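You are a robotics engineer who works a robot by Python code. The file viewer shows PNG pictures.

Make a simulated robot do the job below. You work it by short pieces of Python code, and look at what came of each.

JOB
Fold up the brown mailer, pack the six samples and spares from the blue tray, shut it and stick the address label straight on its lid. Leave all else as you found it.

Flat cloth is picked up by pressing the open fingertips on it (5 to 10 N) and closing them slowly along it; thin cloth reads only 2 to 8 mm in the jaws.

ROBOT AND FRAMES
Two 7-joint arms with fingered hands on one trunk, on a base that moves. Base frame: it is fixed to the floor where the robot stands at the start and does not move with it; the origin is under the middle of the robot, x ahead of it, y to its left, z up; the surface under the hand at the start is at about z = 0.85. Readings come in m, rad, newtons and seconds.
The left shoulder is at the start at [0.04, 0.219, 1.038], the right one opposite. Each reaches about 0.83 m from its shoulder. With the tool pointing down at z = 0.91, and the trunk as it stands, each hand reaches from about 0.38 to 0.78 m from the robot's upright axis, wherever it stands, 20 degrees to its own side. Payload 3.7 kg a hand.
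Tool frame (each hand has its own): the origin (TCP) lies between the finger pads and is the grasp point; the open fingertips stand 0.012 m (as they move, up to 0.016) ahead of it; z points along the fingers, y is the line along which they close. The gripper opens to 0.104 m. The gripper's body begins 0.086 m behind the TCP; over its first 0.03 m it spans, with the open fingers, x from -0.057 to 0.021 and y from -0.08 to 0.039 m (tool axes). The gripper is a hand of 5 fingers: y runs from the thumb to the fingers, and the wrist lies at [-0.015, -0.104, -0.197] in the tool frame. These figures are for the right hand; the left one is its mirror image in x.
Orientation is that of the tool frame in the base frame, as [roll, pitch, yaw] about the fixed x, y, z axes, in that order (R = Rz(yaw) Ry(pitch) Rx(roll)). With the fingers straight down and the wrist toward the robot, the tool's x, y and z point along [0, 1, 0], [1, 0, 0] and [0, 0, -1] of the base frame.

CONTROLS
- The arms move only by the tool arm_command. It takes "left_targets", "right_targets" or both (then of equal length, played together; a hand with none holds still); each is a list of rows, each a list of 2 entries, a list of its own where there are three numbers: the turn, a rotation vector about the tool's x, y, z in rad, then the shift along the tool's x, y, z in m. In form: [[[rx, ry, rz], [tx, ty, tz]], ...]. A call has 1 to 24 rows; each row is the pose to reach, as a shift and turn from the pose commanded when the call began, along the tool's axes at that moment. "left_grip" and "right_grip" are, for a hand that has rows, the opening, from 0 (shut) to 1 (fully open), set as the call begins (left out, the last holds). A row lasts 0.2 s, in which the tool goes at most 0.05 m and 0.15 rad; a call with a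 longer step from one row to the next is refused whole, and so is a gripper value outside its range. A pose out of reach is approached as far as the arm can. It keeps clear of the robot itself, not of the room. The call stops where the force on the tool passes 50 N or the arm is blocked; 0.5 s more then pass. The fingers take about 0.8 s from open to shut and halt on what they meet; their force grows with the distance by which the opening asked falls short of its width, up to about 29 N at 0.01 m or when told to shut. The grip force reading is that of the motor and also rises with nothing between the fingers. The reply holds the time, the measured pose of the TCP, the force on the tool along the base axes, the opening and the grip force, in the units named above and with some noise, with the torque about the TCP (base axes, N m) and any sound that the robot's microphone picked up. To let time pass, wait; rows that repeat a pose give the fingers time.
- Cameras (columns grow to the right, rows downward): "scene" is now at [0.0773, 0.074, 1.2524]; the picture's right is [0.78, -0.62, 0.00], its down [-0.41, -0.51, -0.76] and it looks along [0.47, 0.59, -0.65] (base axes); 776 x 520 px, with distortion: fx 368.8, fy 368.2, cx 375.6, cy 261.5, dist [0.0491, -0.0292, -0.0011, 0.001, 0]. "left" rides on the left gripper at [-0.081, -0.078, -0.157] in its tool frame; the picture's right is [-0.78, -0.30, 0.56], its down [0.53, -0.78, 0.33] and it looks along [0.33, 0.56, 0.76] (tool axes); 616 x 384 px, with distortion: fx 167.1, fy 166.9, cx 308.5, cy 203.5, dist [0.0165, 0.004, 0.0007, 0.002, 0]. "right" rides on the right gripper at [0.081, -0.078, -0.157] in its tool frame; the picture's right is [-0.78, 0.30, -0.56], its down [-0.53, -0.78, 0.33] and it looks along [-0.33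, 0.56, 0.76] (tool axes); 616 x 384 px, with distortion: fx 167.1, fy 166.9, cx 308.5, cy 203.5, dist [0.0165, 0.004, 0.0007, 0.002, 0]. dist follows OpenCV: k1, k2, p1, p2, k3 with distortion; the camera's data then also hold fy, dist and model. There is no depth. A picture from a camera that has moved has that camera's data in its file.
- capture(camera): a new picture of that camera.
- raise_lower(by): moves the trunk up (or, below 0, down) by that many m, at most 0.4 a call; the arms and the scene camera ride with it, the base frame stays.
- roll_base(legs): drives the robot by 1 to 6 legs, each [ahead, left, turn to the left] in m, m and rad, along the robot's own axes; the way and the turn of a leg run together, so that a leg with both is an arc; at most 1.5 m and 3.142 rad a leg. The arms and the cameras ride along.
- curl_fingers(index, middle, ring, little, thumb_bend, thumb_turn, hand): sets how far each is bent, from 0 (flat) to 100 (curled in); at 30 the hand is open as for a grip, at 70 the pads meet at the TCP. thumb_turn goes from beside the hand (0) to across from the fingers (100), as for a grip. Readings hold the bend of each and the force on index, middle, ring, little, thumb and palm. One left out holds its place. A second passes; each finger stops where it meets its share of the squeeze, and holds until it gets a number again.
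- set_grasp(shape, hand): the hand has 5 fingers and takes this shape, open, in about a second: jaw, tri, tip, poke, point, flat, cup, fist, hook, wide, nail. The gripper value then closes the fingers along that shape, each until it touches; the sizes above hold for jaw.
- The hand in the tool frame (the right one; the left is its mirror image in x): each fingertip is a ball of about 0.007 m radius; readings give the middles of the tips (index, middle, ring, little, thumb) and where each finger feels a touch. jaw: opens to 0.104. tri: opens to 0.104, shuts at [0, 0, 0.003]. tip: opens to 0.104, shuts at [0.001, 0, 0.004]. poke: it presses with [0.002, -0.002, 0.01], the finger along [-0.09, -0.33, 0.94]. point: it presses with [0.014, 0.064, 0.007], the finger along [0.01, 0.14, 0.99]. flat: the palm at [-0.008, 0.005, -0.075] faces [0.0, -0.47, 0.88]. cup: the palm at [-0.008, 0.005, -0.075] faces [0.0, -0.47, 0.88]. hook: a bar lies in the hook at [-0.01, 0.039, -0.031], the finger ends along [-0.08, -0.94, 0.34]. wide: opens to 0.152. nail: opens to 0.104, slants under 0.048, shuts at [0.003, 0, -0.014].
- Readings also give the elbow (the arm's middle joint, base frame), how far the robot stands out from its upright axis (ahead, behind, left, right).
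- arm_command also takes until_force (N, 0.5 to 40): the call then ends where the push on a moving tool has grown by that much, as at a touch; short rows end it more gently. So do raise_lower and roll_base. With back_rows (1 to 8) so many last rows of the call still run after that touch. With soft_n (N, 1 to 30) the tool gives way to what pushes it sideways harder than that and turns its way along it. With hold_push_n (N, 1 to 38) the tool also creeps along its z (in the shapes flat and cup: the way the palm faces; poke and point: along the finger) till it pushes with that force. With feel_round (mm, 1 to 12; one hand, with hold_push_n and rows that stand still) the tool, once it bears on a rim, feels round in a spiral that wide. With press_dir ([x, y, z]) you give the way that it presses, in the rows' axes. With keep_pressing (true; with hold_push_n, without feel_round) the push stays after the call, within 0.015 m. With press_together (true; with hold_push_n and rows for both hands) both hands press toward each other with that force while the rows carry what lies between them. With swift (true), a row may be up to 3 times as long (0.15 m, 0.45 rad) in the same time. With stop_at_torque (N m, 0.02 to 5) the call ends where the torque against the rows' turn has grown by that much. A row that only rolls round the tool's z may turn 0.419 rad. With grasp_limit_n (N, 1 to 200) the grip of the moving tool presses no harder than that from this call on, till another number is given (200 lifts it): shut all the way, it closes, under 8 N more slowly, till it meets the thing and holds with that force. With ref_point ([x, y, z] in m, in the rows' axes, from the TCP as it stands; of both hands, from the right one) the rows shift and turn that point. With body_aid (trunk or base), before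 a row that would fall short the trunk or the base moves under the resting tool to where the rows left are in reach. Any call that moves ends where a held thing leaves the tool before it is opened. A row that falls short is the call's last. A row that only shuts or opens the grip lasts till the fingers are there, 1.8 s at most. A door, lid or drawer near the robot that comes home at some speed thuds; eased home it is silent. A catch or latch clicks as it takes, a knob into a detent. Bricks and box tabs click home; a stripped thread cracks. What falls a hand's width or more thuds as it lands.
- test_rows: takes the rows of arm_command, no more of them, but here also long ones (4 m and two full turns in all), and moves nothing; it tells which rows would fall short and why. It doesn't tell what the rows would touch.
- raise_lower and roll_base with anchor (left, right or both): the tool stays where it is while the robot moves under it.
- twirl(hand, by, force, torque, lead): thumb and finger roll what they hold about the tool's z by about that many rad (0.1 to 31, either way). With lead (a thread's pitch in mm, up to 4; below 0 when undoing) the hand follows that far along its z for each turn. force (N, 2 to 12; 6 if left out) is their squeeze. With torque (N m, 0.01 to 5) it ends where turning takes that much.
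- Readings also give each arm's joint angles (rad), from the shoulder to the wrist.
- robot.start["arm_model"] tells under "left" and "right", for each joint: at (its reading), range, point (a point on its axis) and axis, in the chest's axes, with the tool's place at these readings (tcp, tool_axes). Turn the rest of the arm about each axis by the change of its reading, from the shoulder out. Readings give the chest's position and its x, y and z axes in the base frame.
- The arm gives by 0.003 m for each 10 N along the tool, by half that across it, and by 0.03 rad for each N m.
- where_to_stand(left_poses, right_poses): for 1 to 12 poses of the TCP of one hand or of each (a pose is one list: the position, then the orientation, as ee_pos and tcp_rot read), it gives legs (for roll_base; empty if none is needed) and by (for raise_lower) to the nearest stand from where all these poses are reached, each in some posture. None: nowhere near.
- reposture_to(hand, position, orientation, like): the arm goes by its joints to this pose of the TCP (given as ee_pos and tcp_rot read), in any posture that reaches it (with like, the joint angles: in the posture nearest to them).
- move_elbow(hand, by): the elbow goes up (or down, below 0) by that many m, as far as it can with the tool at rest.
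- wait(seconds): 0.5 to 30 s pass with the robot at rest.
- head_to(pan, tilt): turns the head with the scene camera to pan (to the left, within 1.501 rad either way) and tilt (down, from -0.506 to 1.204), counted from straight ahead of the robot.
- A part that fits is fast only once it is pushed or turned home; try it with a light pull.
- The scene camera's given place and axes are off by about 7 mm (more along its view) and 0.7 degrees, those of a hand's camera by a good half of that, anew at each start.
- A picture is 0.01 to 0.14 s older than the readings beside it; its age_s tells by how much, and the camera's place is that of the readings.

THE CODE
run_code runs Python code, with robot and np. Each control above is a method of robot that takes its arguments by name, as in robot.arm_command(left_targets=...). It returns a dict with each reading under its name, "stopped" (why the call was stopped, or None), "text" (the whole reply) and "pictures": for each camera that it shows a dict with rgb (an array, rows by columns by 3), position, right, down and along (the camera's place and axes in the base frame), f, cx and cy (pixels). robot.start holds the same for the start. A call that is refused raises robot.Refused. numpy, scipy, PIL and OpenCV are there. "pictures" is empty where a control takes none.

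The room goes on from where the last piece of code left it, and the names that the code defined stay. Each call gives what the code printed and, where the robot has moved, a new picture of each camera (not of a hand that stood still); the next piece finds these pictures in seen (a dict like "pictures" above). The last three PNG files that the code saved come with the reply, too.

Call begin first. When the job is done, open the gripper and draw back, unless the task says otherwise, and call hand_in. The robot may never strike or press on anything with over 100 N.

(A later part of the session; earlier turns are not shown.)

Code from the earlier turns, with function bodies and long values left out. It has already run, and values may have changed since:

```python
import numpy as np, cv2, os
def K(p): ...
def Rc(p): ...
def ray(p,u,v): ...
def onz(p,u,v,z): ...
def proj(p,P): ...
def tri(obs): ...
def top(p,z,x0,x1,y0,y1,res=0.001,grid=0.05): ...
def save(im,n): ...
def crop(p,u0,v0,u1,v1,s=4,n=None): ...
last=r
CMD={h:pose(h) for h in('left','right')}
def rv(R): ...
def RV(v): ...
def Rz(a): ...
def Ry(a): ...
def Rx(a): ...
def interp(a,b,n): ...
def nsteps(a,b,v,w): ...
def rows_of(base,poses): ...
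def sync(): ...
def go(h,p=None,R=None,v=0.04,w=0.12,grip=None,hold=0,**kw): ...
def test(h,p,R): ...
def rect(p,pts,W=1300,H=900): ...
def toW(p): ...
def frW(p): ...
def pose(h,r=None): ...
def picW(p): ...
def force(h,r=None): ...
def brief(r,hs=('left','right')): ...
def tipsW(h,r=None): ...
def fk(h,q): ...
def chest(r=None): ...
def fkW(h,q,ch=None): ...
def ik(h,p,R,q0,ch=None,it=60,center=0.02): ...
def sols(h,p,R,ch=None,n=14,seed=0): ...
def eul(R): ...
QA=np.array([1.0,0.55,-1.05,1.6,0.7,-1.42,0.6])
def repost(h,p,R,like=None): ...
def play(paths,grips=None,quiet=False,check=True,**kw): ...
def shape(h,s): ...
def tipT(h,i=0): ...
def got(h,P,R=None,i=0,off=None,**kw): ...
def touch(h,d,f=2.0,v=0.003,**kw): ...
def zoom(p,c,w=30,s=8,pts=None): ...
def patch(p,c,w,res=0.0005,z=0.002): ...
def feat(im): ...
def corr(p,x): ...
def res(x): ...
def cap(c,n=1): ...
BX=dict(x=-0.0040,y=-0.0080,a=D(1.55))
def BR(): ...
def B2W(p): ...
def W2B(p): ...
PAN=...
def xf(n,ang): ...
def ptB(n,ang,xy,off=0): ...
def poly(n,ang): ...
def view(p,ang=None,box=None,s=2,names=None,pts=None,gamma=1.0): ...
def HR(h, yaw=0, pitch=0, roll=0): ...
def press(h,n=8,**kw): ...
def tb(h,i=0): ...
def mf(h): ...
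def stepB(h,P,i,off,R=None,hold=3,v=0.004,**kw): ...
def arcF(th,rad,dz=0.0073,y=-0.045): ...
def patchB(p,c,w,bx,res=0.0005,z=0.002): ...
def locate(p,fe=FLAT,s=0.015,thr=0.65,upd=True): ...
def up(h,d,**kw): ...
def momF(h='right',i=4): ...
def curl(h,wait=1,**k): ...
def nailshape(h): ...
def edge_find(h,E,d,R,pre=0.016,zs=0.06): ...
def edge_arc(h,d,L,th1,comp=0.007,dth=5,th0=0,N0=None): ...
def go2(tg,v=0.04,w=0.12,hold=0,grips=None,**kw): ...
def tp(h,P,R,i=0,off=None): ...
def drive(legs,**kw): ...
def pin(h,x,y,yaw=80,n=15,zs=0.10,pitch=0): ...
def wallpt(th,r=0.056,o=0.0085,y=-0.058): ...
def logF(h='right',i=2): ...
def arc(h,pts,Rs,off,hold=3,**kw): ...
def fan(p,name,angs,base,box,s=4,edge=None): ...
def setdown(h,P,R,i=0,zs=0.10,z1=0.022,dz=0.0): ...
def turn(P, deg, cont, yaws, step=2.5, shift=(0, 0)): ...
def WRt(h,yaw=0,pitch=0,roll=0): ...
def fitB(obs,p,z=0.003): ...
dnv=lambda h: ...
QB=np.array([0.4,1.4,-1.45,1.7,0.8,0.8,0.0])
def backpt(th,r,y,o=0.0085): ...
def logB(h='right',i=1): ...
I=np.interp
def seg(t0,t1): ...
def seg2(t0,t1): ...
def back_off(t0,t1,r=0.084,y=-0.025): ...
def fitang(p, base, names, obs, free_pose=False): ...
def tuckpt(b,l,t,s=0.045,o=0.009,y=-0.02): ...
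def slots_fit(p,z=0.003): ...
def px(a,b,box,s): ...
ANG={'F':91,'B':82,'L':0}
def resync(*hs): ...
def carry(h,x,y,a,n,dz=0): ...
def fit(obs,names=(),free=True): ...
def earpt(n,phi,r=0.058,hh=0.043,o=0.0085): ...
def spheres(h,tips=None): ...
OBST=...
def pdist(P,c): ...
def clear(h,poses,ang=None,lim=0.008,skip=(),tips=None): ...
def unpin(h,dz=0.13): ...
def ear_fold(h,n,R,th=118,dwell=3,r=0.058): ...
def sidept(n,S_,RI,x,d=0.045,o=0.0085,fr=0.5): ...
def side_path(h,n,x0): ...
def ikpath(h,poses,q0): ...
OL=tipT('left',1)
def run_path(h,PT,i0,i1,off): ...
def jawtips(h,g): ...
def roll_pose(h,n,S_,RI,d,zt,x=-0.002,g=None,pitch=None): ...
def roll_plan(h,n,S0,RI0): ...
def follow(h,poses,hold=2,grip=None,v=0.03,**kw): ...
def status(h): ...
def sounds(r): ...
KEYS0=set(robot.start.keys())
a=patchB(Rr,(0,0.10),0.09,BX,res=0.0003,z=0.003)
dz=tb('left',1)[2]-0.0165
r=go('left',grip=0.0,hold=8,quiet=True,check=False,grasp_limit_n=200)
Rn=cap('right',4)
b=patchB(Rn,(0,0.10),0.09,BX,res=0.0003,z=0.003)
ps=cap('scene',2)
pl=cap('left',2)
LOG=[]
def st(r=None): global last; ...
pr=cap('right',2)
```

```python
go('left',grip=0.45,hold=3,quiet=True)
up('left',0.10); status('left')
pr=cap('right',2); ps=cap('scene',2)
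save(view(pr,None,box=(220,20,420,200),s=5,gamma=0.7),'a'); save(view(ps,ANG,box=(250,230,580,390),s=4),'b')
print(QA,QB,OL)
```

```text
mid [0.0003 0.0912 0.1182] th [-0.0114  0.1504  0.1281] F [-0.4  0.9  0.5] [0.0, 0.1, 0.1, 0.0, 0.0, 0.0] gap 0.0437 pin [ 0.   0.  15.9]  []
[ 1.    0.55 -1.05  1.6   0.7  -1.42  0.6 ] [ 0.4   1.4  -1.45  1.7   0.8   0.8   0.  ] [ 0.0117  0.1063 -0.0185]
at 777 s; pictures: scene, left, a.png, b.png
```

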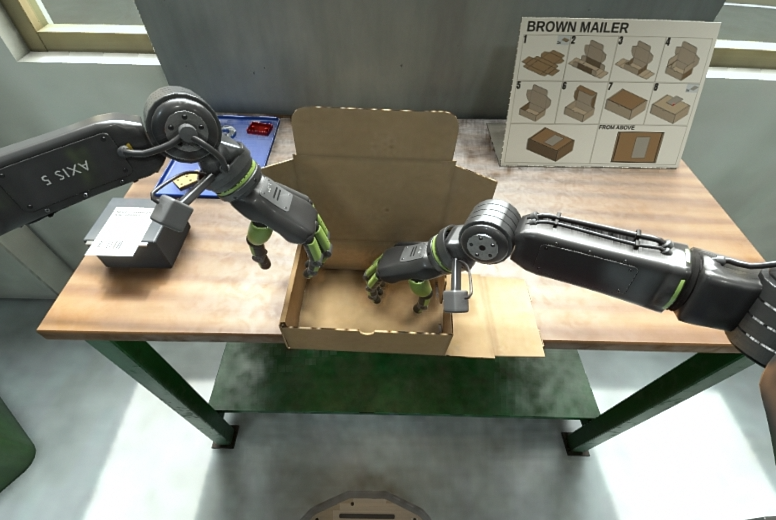

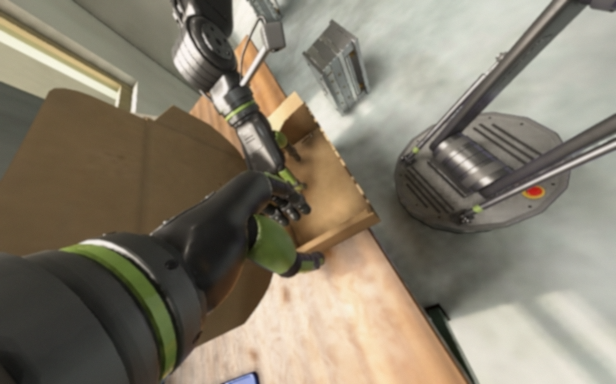

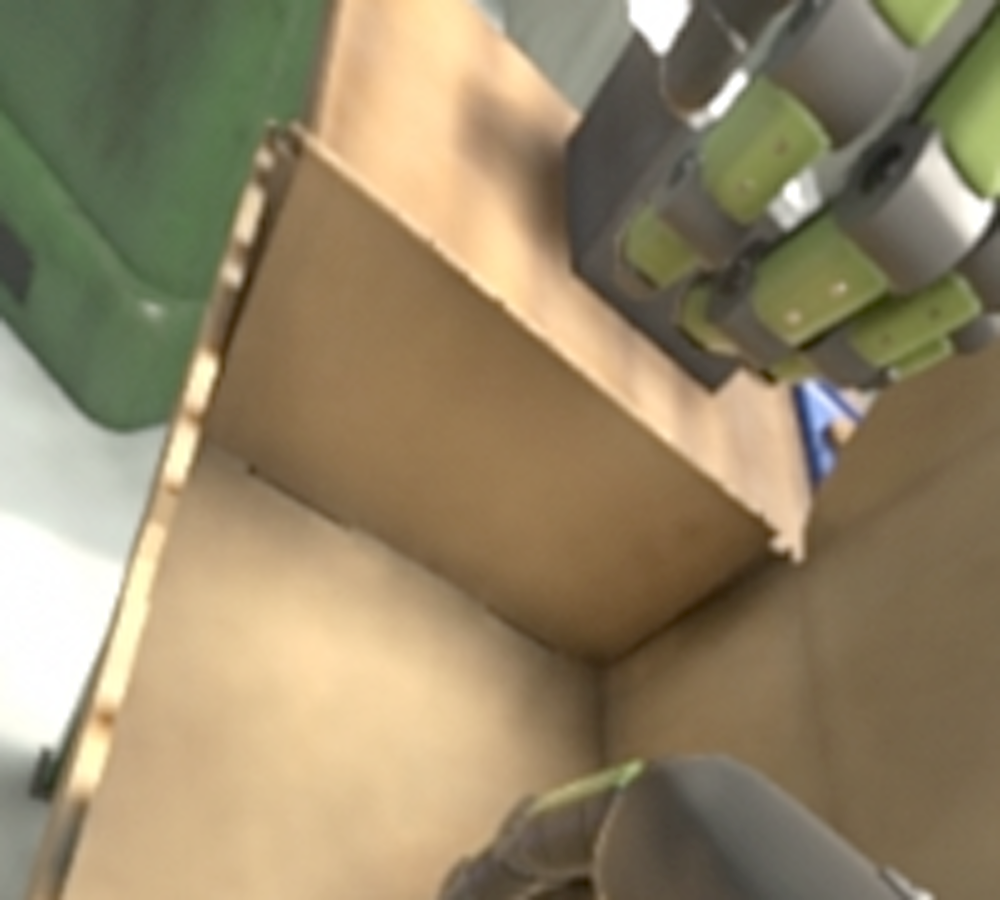

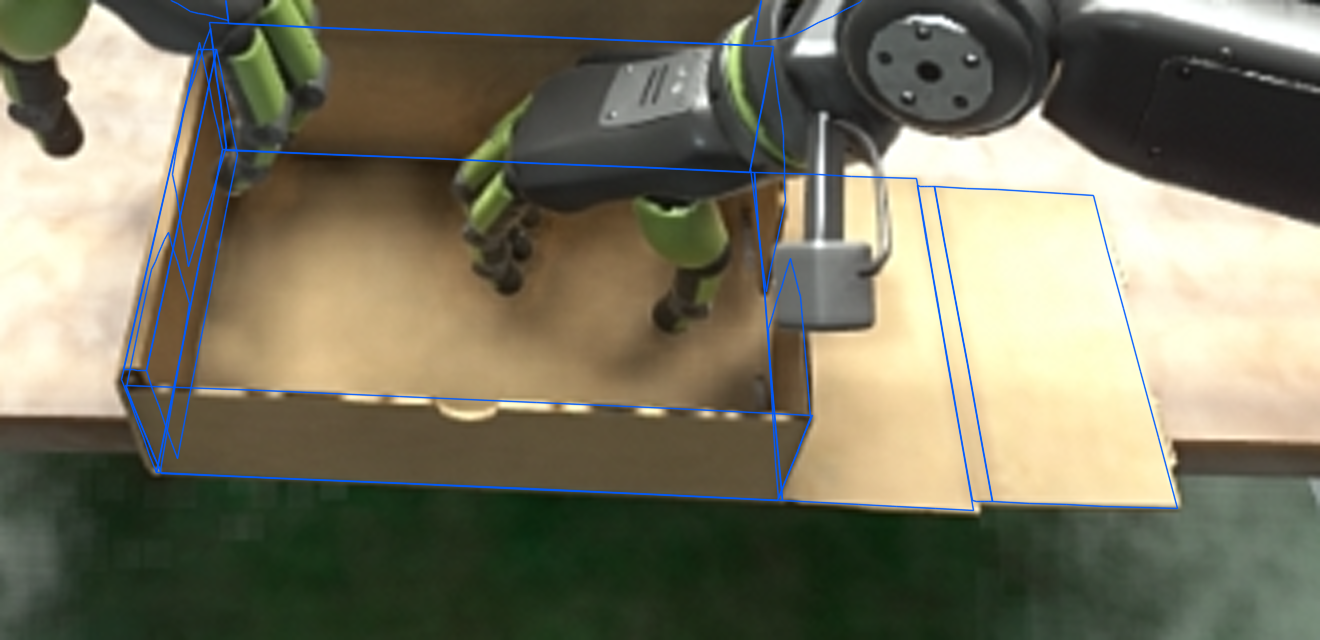

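```python
unpin('right',0.13)
print(W2B(pose('right')[0]))
go('right',B2W([-0.04,-0.22,0.16]),HR('right',60,10),quiet=True)
go('left',B2W([0.008,0.06,0.13]),HR('left',70,0),grip=0.55,quiet=True)
pin('left',0.008,0.048,70,16,zs=0.12)
ps=cap('scene',2); save(view(ps,ANG,box=(250,230,580,390),s=4),'b')
```

```text
[ 0.0031 -0.0473  0.1454]
  !! 788.9 {'stopped in row 6 (left hand)': "the force on the tool changed by as much as was asked; the commanded pose now lies on the row's line, as far along as the tool got"}
  L p [-0.1509  0.0068  0.0145] F [-2.7  1.6 14.3] gap 0.0575 ff [3.3, 4.6, 0.1, 0.0, 6.6, 0.1]
at 791 s; pictures: scene, right, left, b.png
```

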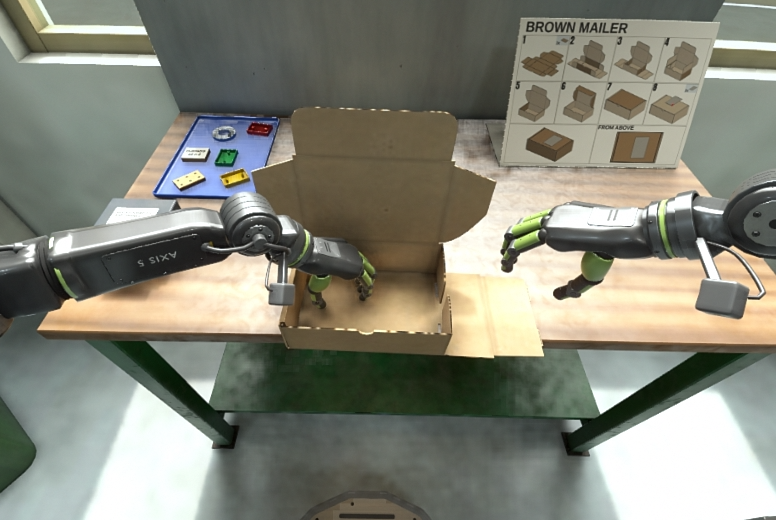

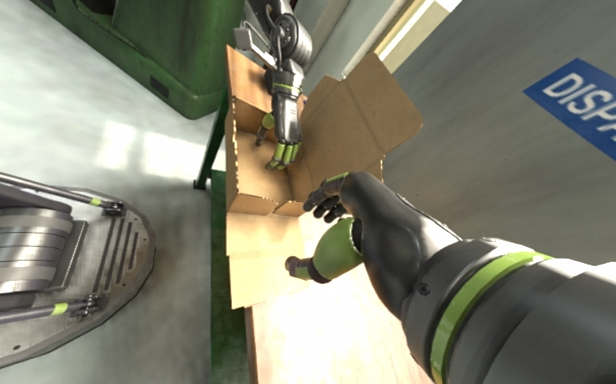

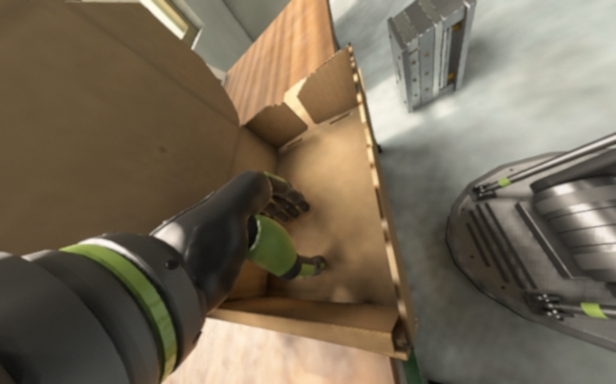

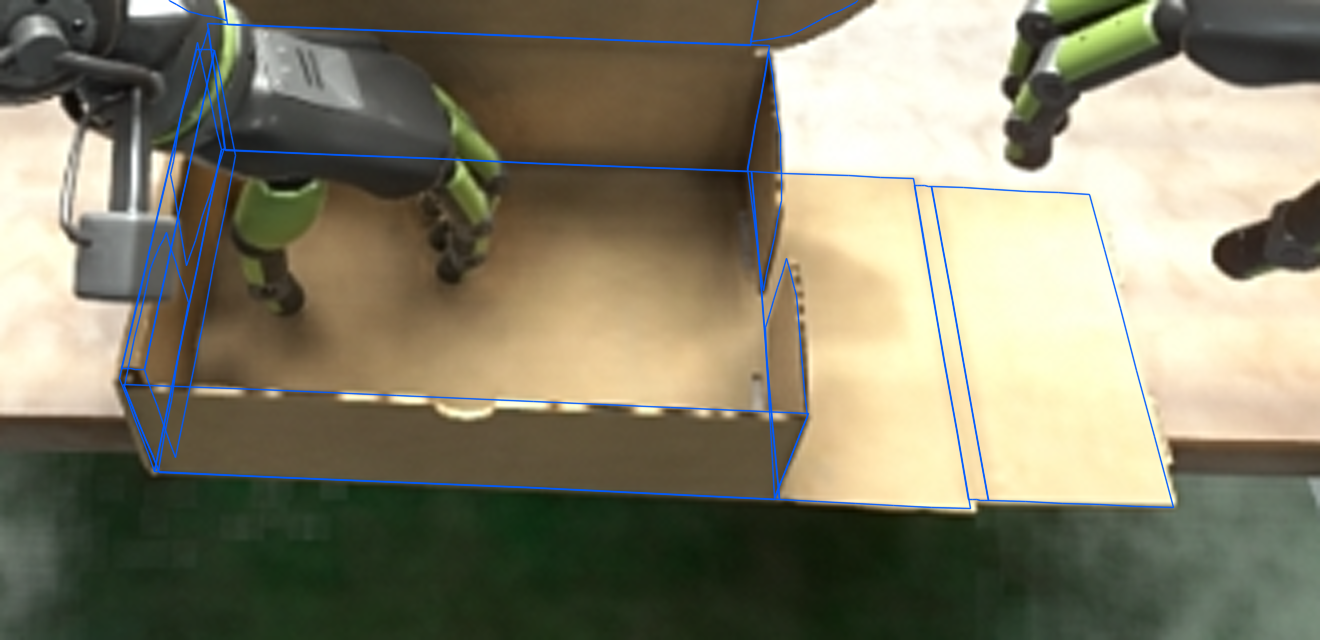

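```python
def side_path(h,n,x0):
    out=[]
    for S_ in np.arange(-5,91,5.):
        p,an=sidept(n,S_,I(S_,[0,15],[0,8]),I(S_,[40,75],[x0,-0.012])); out.append((p,HR(h,I(S_,[15,45],[45,80]),I(S_,[15,90],[33,18])),an))
    for RI in np.arange(16,81,8.):
        p,an=sidept(n,90,RI,-0.012,d=I(RI,[8,50],[0.045,0.055])); out.append((p,HR(h,80,I(RI,[8,80],[18,4])),an))
    return out
shape('right','flat')
OR=tipT('right',1); print(OR,[tipT('right',i) for i in range(5)])
PTH=side_path('right','r',-0.066)
ps_=[(B2W(q[0])-q[1]@OR,q[1]) for q in PTH]
print(OBST)
clear('right',ps_,[q[2] for q in PTH],lim=0.004,tips=[tipT('right',i) for i in range(5)])
ikpath('right',ps_,QB)
# table edge
ps=cap('scene',2)
print([W2B(onz(ps,u,v,0)).round(4) for u,v in ((250+1250/4,230+441/4),(250+60/4,230+418/4))])
print([ (q[0].round(3)) for q in PTH[:4]])
```

```text
[-0.0109  0.1001 -0.0137] [array([ 0.0115,  0.0939, -0.0232]), array([-0.0109,  0.1001, -0.0137]), array([-0.0322,  0.0949, -0.0211]), array([-0.0542,  0.0733, -0.0323]), array([ 0.0471,  0.0521, -0.0448])]
{'disp': ([-0.083, 0.325, 0], [0.027, 0.445, 0.076]), 'label': ([-0.118, 0.34, 0.06], [0.0, 0.43, 0.078]), 'table': ([-0.217, -0.8, -0.04], [0.46, 0.5, 0.0]), 'tray': ([0.112, 0.212, 0], [0.452, 0.44, 0.012])}
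clear right {'Ir/middle': (-0.0055, 0), 'Ir/middletip': (0.0005, 27), 'Ir/ring': (-0.0062, 0), 'table/ringtip': (0.0035, 0), 'Ir/ringtip': (-0.0047, 0), 'Ir/indextip': (0.0022, 11)}
    0 [ 0.12  1.39 -1.27  1.79  0.85  0.64 -0.01]
    14 [ 0.57  1.36 -0.9   1.8  -0.72  0.91  1.63]
    28 [ 1.23  1.1  -1.43  2.01 -1.39  0.86  2.52]
  margin [0.73 0.69 0.65 0.6  0.55 0.58 0.61 0.64 0.68 0.72 0.79 0.76 0.74 0.73 0.71 0.7  0.7  0.66 0.63 0.61 0.59 0.56 0.55 0.53 0.52 0.51 0.51 0.51 0.49]
[array([-0.046 , -0.3191,  0.    ]), array([-0.0599,  0.1667,  0.    ])]
[array([-0.066, -0.251, -0.018]), array([-0.066, -0.252, -0.007]), array([-0.066, -0.253,  0.006]), array([-0.066, -0.252,  0.02 ])]
at 792 s; pictures: scene, right
```

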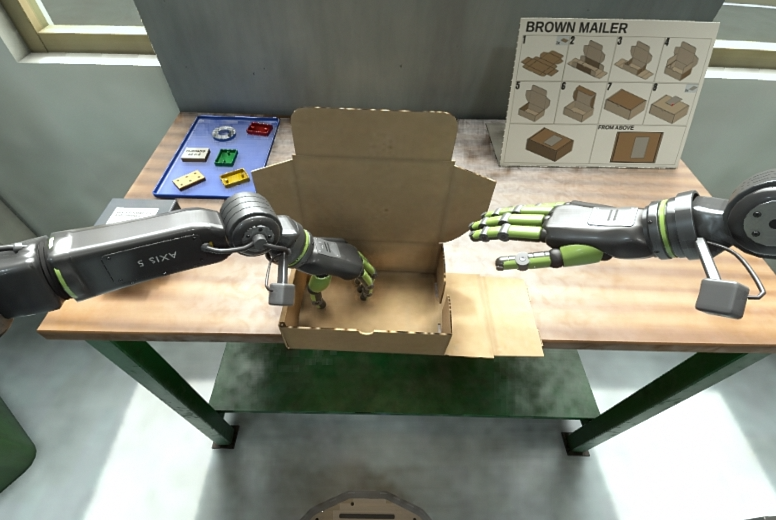

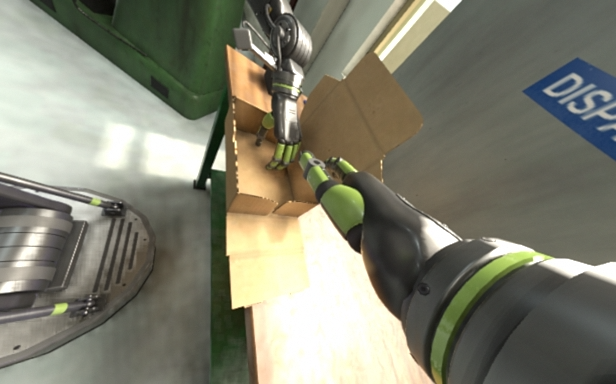

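```python
st(robot.wait(seconds=0.5)); OR=tipT('right',1); print(OR)
PTH=side_path('right','r',-0.067)
go('right',*tp('right',[-0.12,-0.26,0.14],HR('right',50,20),off=OR),quiet=True)
repost('right',*tp('right',[-0.17,-0.30,0.12],PTH[0][1],off=OR),like=QB)
resync('right')
got('right',B2W([-0.14,-0.29,-0.028]),PTH[0][1],off=OR)
print(tb('right',1),mf('right').round(1))
```

```text
[-0.0111  0.1065 -0.0193]
like [ 0.01  1.92 -1.47  2.13  0.91  1.01 -0.11] 3.929379372646654e-16 0.3788904267133546
  R p [-0.4058 -0.3796  0.046 ] F [-0.3  0.6  1.5] gap 0.0961 ff [0.0, 0.0, 0.0, 0.0, 0.0, 0.0]
[0.009, 1.93, -1.478, 2.135, 0.909, 1.023, -0.105]
  R p [-0.3766 -0.3701 -0.1031] F [-0.1 -0.1 -0.2] gap 0.0961 ff [0.0, 0.0, 0.0, 0.0, 0.1, 0.0]
[-0.1406 -0.2891 -0.0294] [-0.1 -0.1 -0.2]
at 800 s; pictures: scene, right
```

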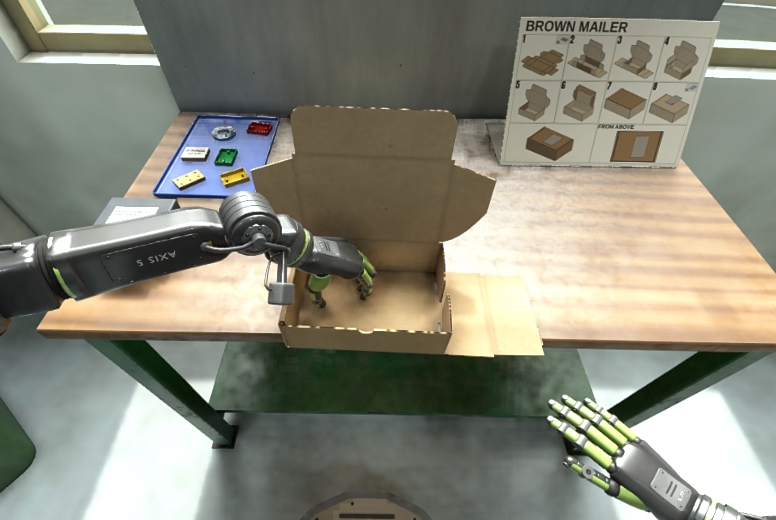

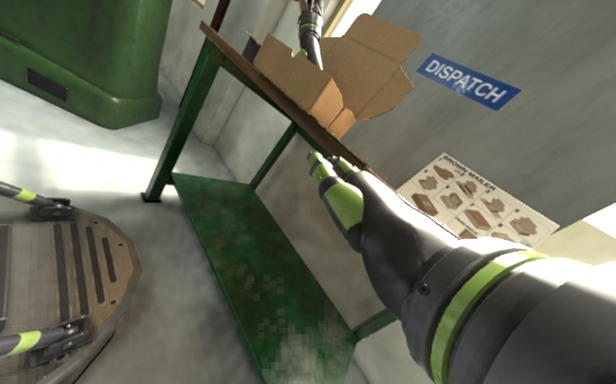

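```python
resync('right')
got('right',B2W([-0.067,-0.251,-0.026]),PTH[0][1],off=OR,v=0.02,until_force=3)
print(tb('right',1),mf('right').round(1))
an=run_path('right',PTH,0,5,OR)
an=run_path('right',PTH,5,10,OR)
ps=cap('scene',2); save(view(ps,an,box=(250,220,620,420),s=4),'b')
```

```text
R p [-0.3023 -0.3329 -0.0987] F [ 0.2  0.8 -0.3] gap 0.0961 ff [0.0, 0.0, 0.1, 0.0, 0.0, 0.0]
[-0.068  -0.2497 -0.0245] [ 0.2  0.8 -0.3]
[-0.068  -0.25    0.0335] [-0.3  0.1 -0.9] [0.0, 1.0, 0.1, 0.0, 0.0, 0.0] pin [-1.3  0.6 16.6]
[-0.0693 -0.224   0.0833] [ 0.3 -0.6 -0.9] [0.0, 1.1, 0.0, 0.0, 0.0, 0.0] pin [-0.8  0.3 16.2]
at 810 s; pictures: scene, right, b.png
```

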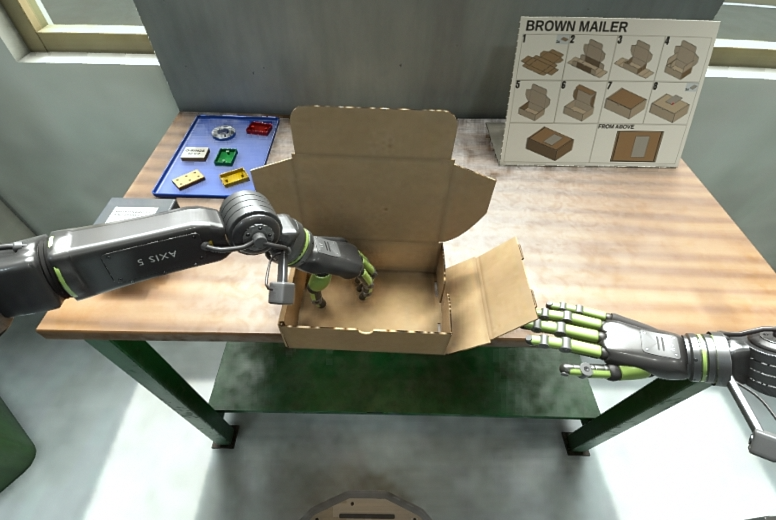

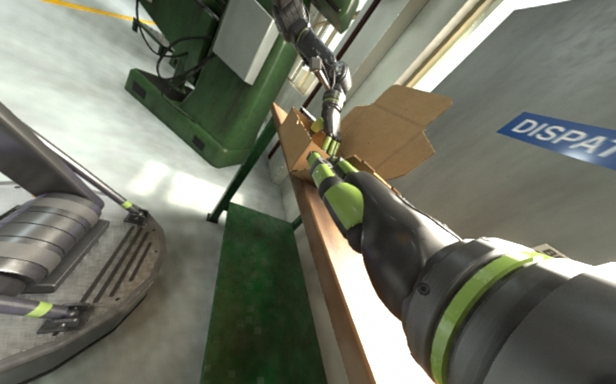

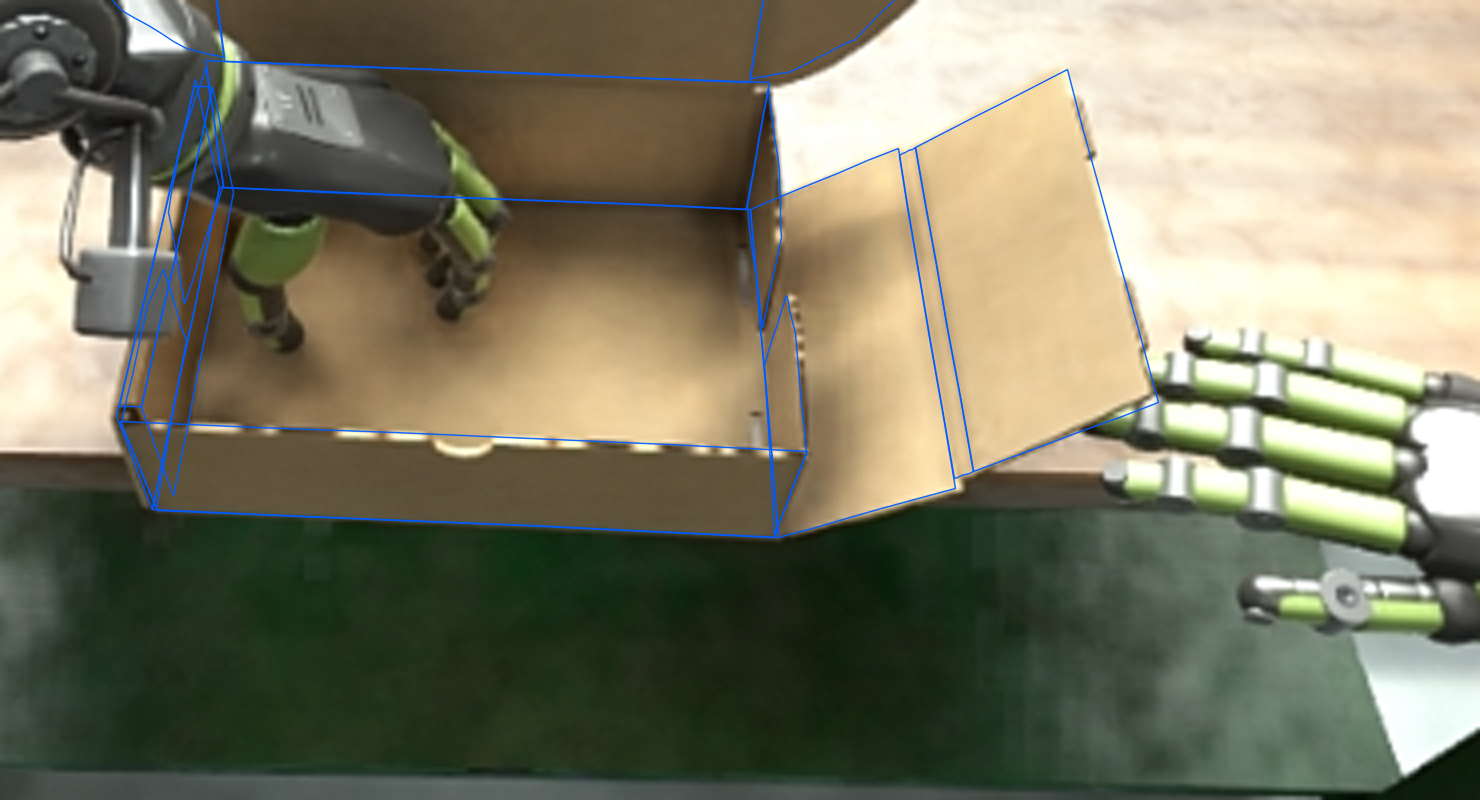

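```python
an=run_path('right',PTH,10,13,OR)
an=run_path('right',PTH,13,16,OR)
an=run_path('right',PTH,16,20,OR)
ps=cap('scene',2); save(view(ps,an,box=(250,220,620,420),s=4),'b')
```

```text
[-0.0452 -0.2011  0.1131] [-0.1 -0.7 -0.6] [0.0, 1.1, 0.0, 0.1, 0.0, 0.1] pin [-0.8  0.2 16.2]
[-0.0214 -0.17    0.1237] [ 0.  -1.3 -0. ] [0.0, 0.8, 0.1, 0.0, 0.0, 0.0] pin [-1.3  0.5 16.2]
[-0.0118 -0.127   0.1319] [-0.2 -0.5  0.2] [0.1, 0.8, 0.1, 0.0, 0.1, 0.0] pin [-0.9  0.6 16.6]
at 815 s; pictures: scene, right, b.png
```

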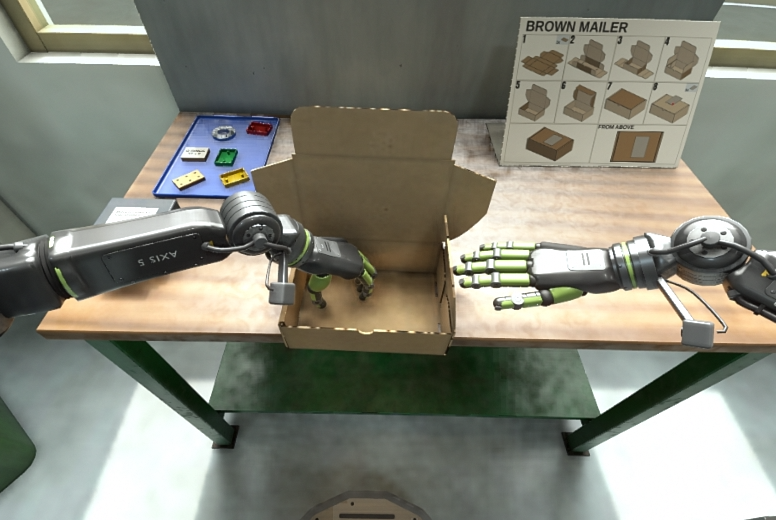

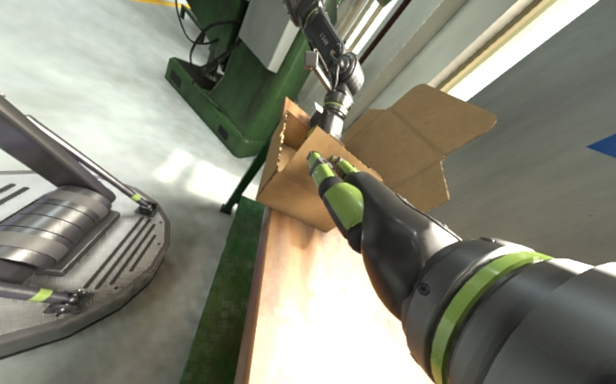

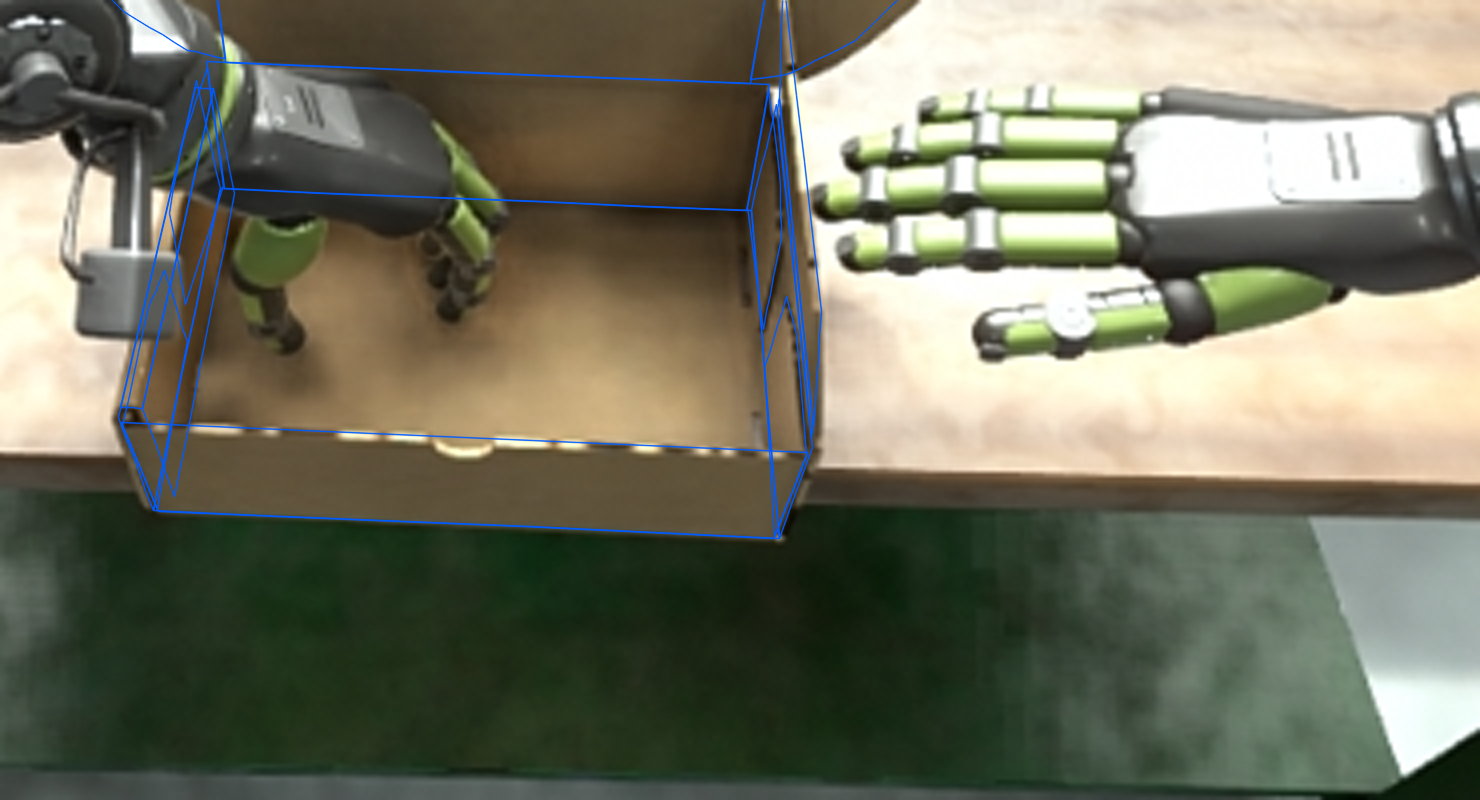

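```python
an=run_path('right',PTH,20,24,OR)
an=run_path('right',PTH,24,29,OR)
st(robot.wait(seconds=2.5))
ps=cap('scene',2); save(view(ps,an,box=(250,220,620,420),s=4),'a')
# retreat along the way it came, outward and up
got('right',B2W([-0.012,-0.12,0.15]),off=OR,v=0.02,quiet=True)
got('right',B2W([-0.012,-0.24,0.16]),HR('right',85,12),off=OR,v=0.03,quiet=True)
an=dict(ANG); an.update(Sr=64,Rr=24.5,Ir=24.5)
ps=cap('scene',2); save(view(ps,an,box=(250,220,620,420),s=4),'b')
```

```text
[-0.0117 -0.0974  0.1338] [-0.3 -2.1  0.6] [0.0, 1.9, 0.0, 0.0, 0.1, 0.0] pin [-1.3  0.9 16.6]
[-0.0136 -0.0668  0.1044] [ 0.7 -1.   1.4] [0.0, 1.9, 0.1, 0.0, 0.0, 0.0] pin [-1.5  0.4 16.6]
at 824 s; pictures: scene, right, a.png, b.png
```

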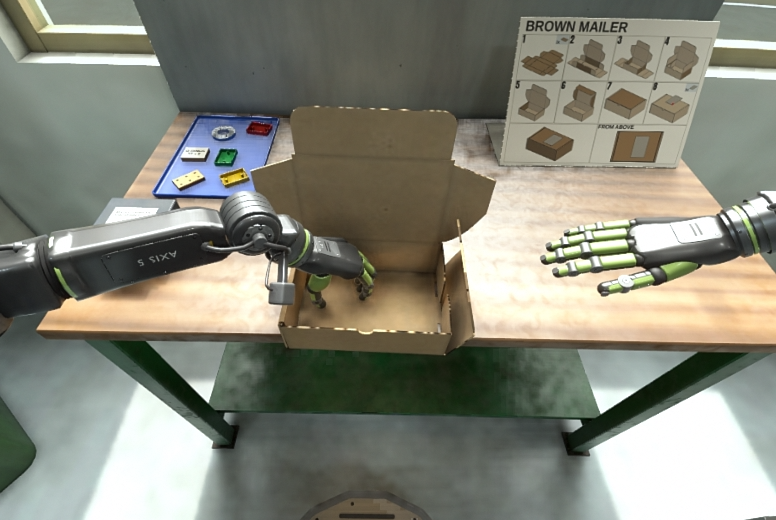

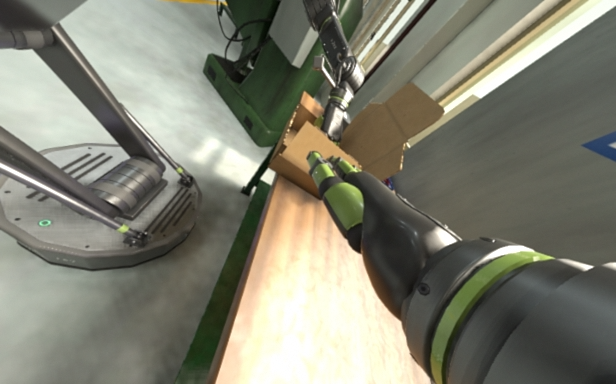

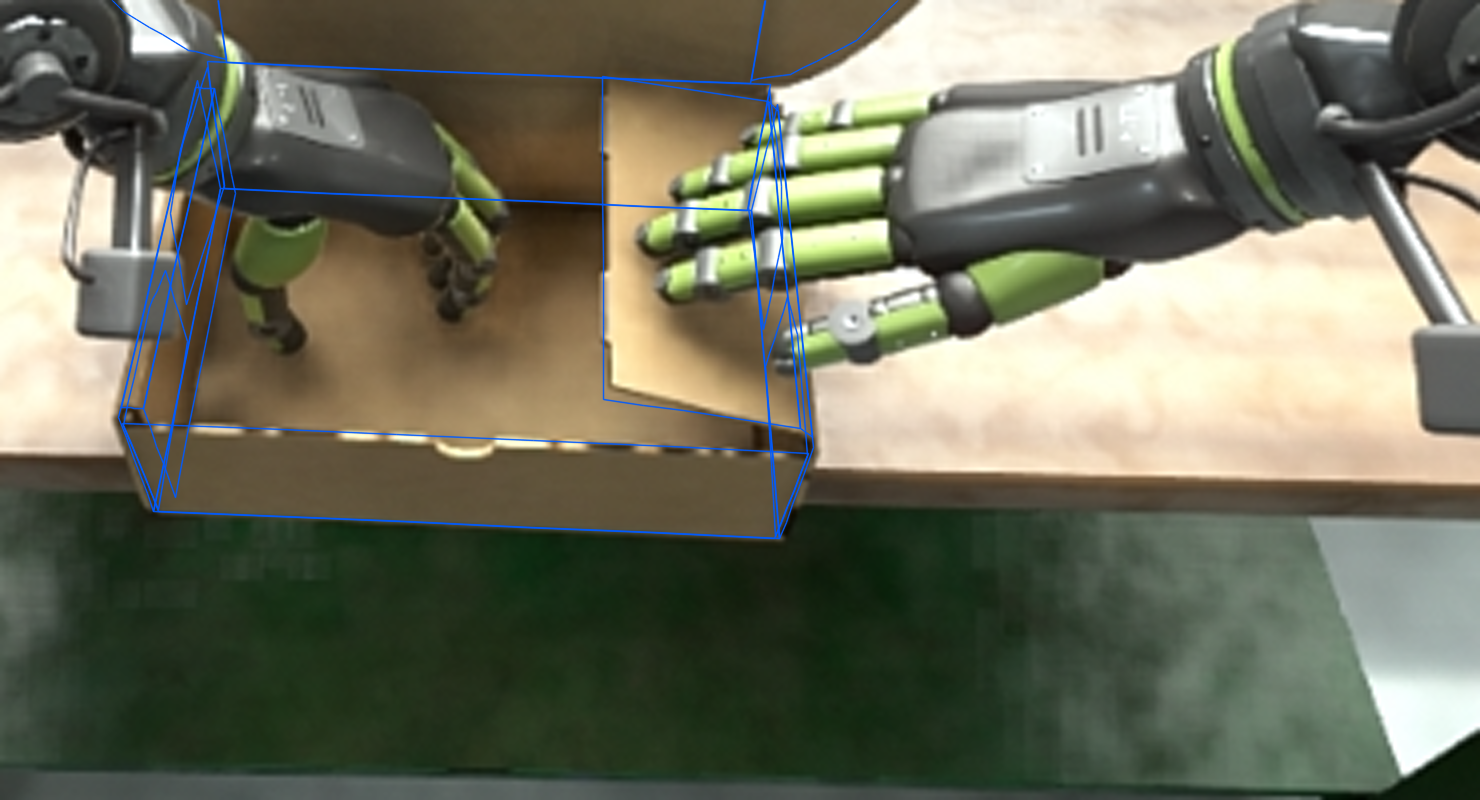

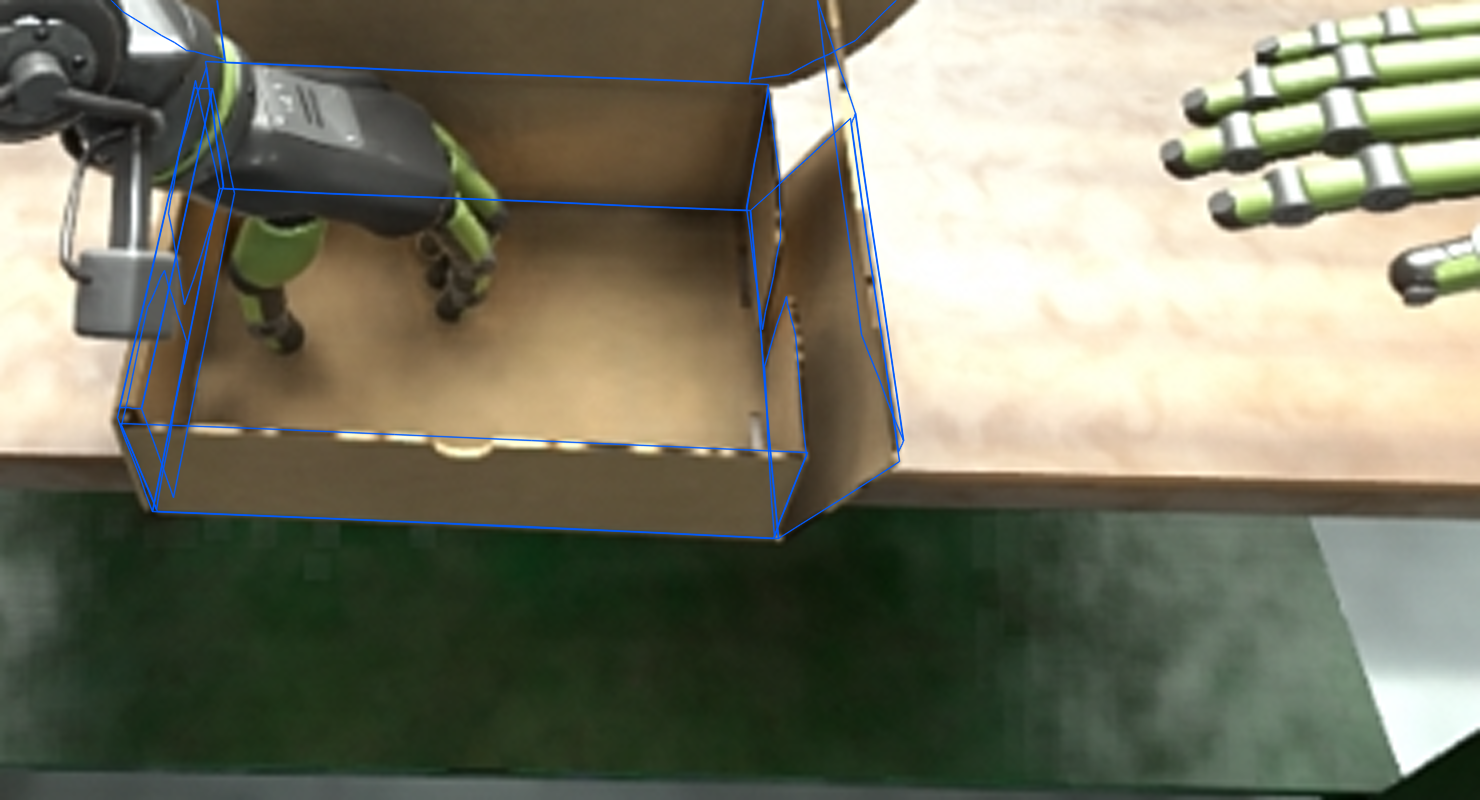

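```python
shape('right','jaw')
ph1,ph2=roll_plan('right','r',65,44)
for q in ph1[:1]+ph2: print(W2B(q[0][0]).round(3),round(q[1],2),round(q[2],1))
ikpath('right',[q[0] for q in ph1+ph2],last['right_joint angles'])
clear('right',[q[0] for q in ph1],[q[3] for q in ph1],lim=0.002,tips=jawtips('right',1))
p0,R0=ph1[0][0]
go('right',p0+BR()@[0,-0.02,0.02],R0,grip=1,quiet=True); resync('right')
follow('right',[q[0] for q in ph1[:7]]); status('right')
follow('right',[q[0] for q in ph1[7:]]); status('right')
ps=cap('scene',2); save(view(ps,ph1[-1][3],box=(250,220,620,420),s=4),'b')
```

```text
[-0.013 -0.232  0.11 ] 1 20
[-0.013 -0.099  0.077] 0.58 23.6
[-0.013 -0.098  0.067] 0.55 15.2
[-0.013 -0.1    0.059] 0.48 5.7
[-0.013 -0.104  0.051] 0.4 -1.2
[-0.013 -0.108  0.045] 0.31 -8.5
[-0.013 -0.113  0.041] 0.2 -9.2
[-0.013 -0.119  0.037] 0.09 -8.3
    0 [ 1.06  1.18 -1.2   1.67 -0.81  1.11  1.78]
    9 [ 1.15  0.98 -1.41  1.76 -0.93  0.83  1.96]
    17 [ 1.28  0.77 -1.52  1.78 -1.53  1.05  2.53]
  margin [0.84 0.79 0.77 0.76 0.75 0.74 0.73 0.74 0.75 0.75 0.76 0.77 0.74 0.68 0.55 0.43 0.44 0.47]
clear right {'Ir/indextip': (0.0004, 0), 'Ir/middletip': (-0.0, 10), 'Ir/ringtip': (0.0006, 0)}
mid [-0.0002 -0.0805  0.1228] th [-0.0118 -0.1934  0.0833] F [-0.  -0.8  0.4] [0.0, 1.0, 0.0, 0.0, 0.0, 0.0] gap 0.1039 pin [-0.9 -0.2 16.4]  []
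mid [-0.0007 -0.0597  0.0865] th [-0.0121 -0.1746  0.0474] F [ 0.3 -0.9  1.2] [0.0, 1.7, 0.0, 0.1, 0.0, 0.0] gap 0.1039 pin [-1.1 -0.3 16.4]  []
at 830 s; pictures: scene, right, b.png
```

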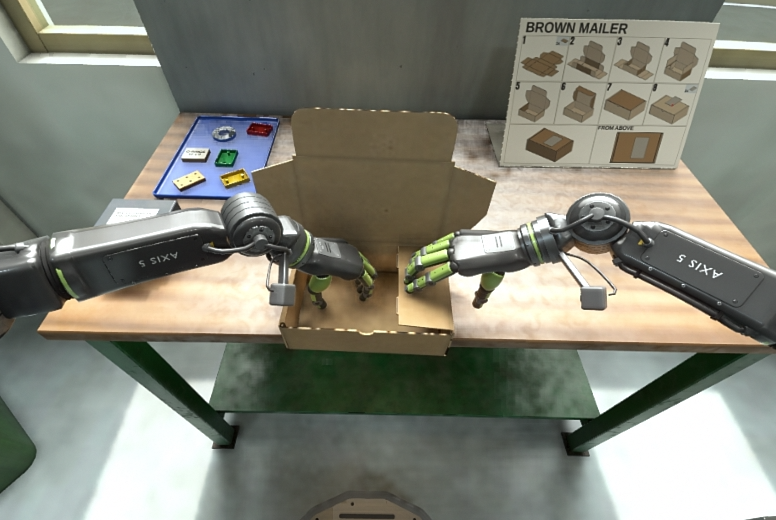

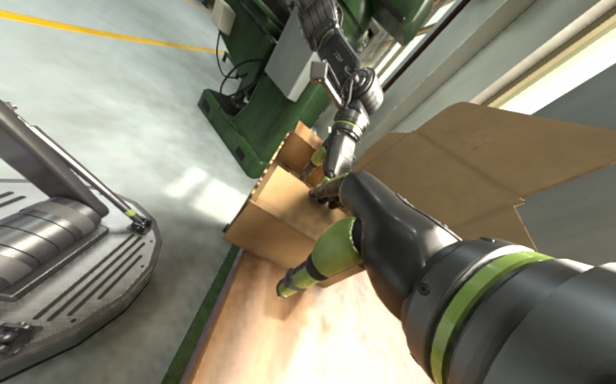

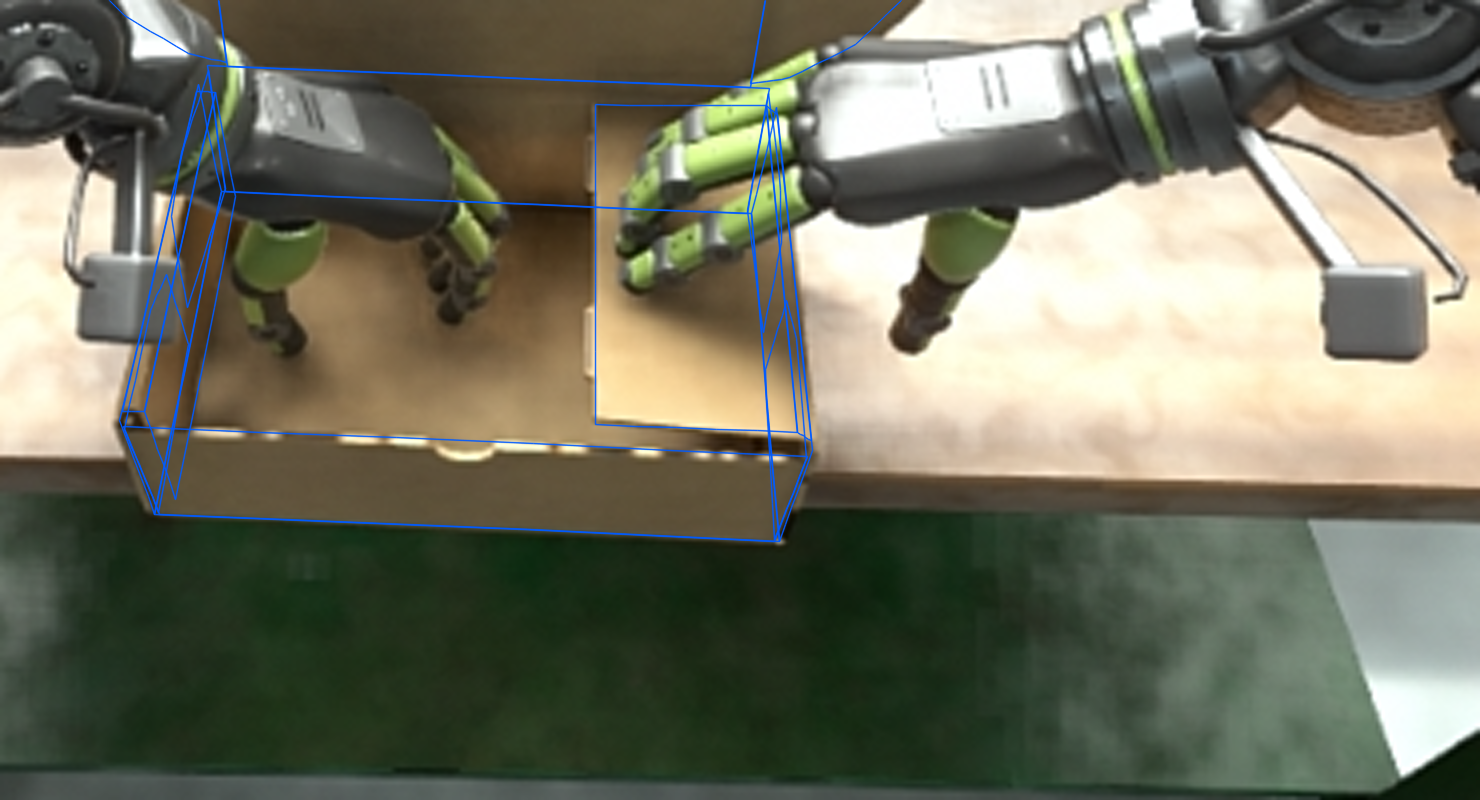

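```python
for q in ph2[:6]:
    follow('right',[q[0]],grip=q[1],hold=2,grasp_limit_n=16); status('right')
pl=cap('left',2); save(view(pl,q[3],box=(240,30,420,200),s=5,gamma=0.7,names=['Ir','Sr','base']),'a')
```

```text
mid [ 0.     -0.0586  0.0897] th [-0.0118 -0.1328  0.0589] F [ 0.1 -0.6  1.2] [1.2, 0.6, 0.1, 0.0, 3.6, 0.0] gap 0.0629 pin [-1.   0.3 16.8]  []
mid [-0.0006 -0.0628  0.0741] th [-0.0117 -0.1328  0.056 ] F [-0.4 -4.4  3.8] [1.2, 0.5, 0.0, 0.0, 4.9, 0.0] gap 0.0545 pin [-1.1  0.9 16.6]  []
mid [ 0.0016 -0.0678  0.0605] th [-0.0106 -0.1331  0.0541] F [-0.  -5.4  5.2] [1.7, 0.1, 0.0, 0.1, 2.6, 0.0] gap 0.0494 pin [-0.7  0.7 16.8]  []
mid [-0.0001 -0.0755  0.0482] th [-0.0111 -0.1309  0.0496] F [ 0.1 -3.   4.3] [2.1, 0.8, 0.0, 0.0, 7.6, 0.1] gap 0.0426 pin [-0.9  0.1 16.4]  []
mid [-0.0015 -0.0889  0.0402] th [-0.0124 -0.1327  0.0484] F [-0.3 -7.7  6.7] [2.3, 0.1, 0.0, 0.0, 7.8, 0.0] gap 0.0321 pin [-1.1  1.  16.7]  []
mid [ 0.001  -0.0979  0.0382] th [-0.0103 -0.1319  0.0442] F [-0.3 -7.2  6.1] [3.7, 0.5, 0.1, 0.0, 12.3, 0.1] gap 0.0268 pin [-1.   1.1 16.6]  []
at 838 s; pictures: scene, right, a.png
```

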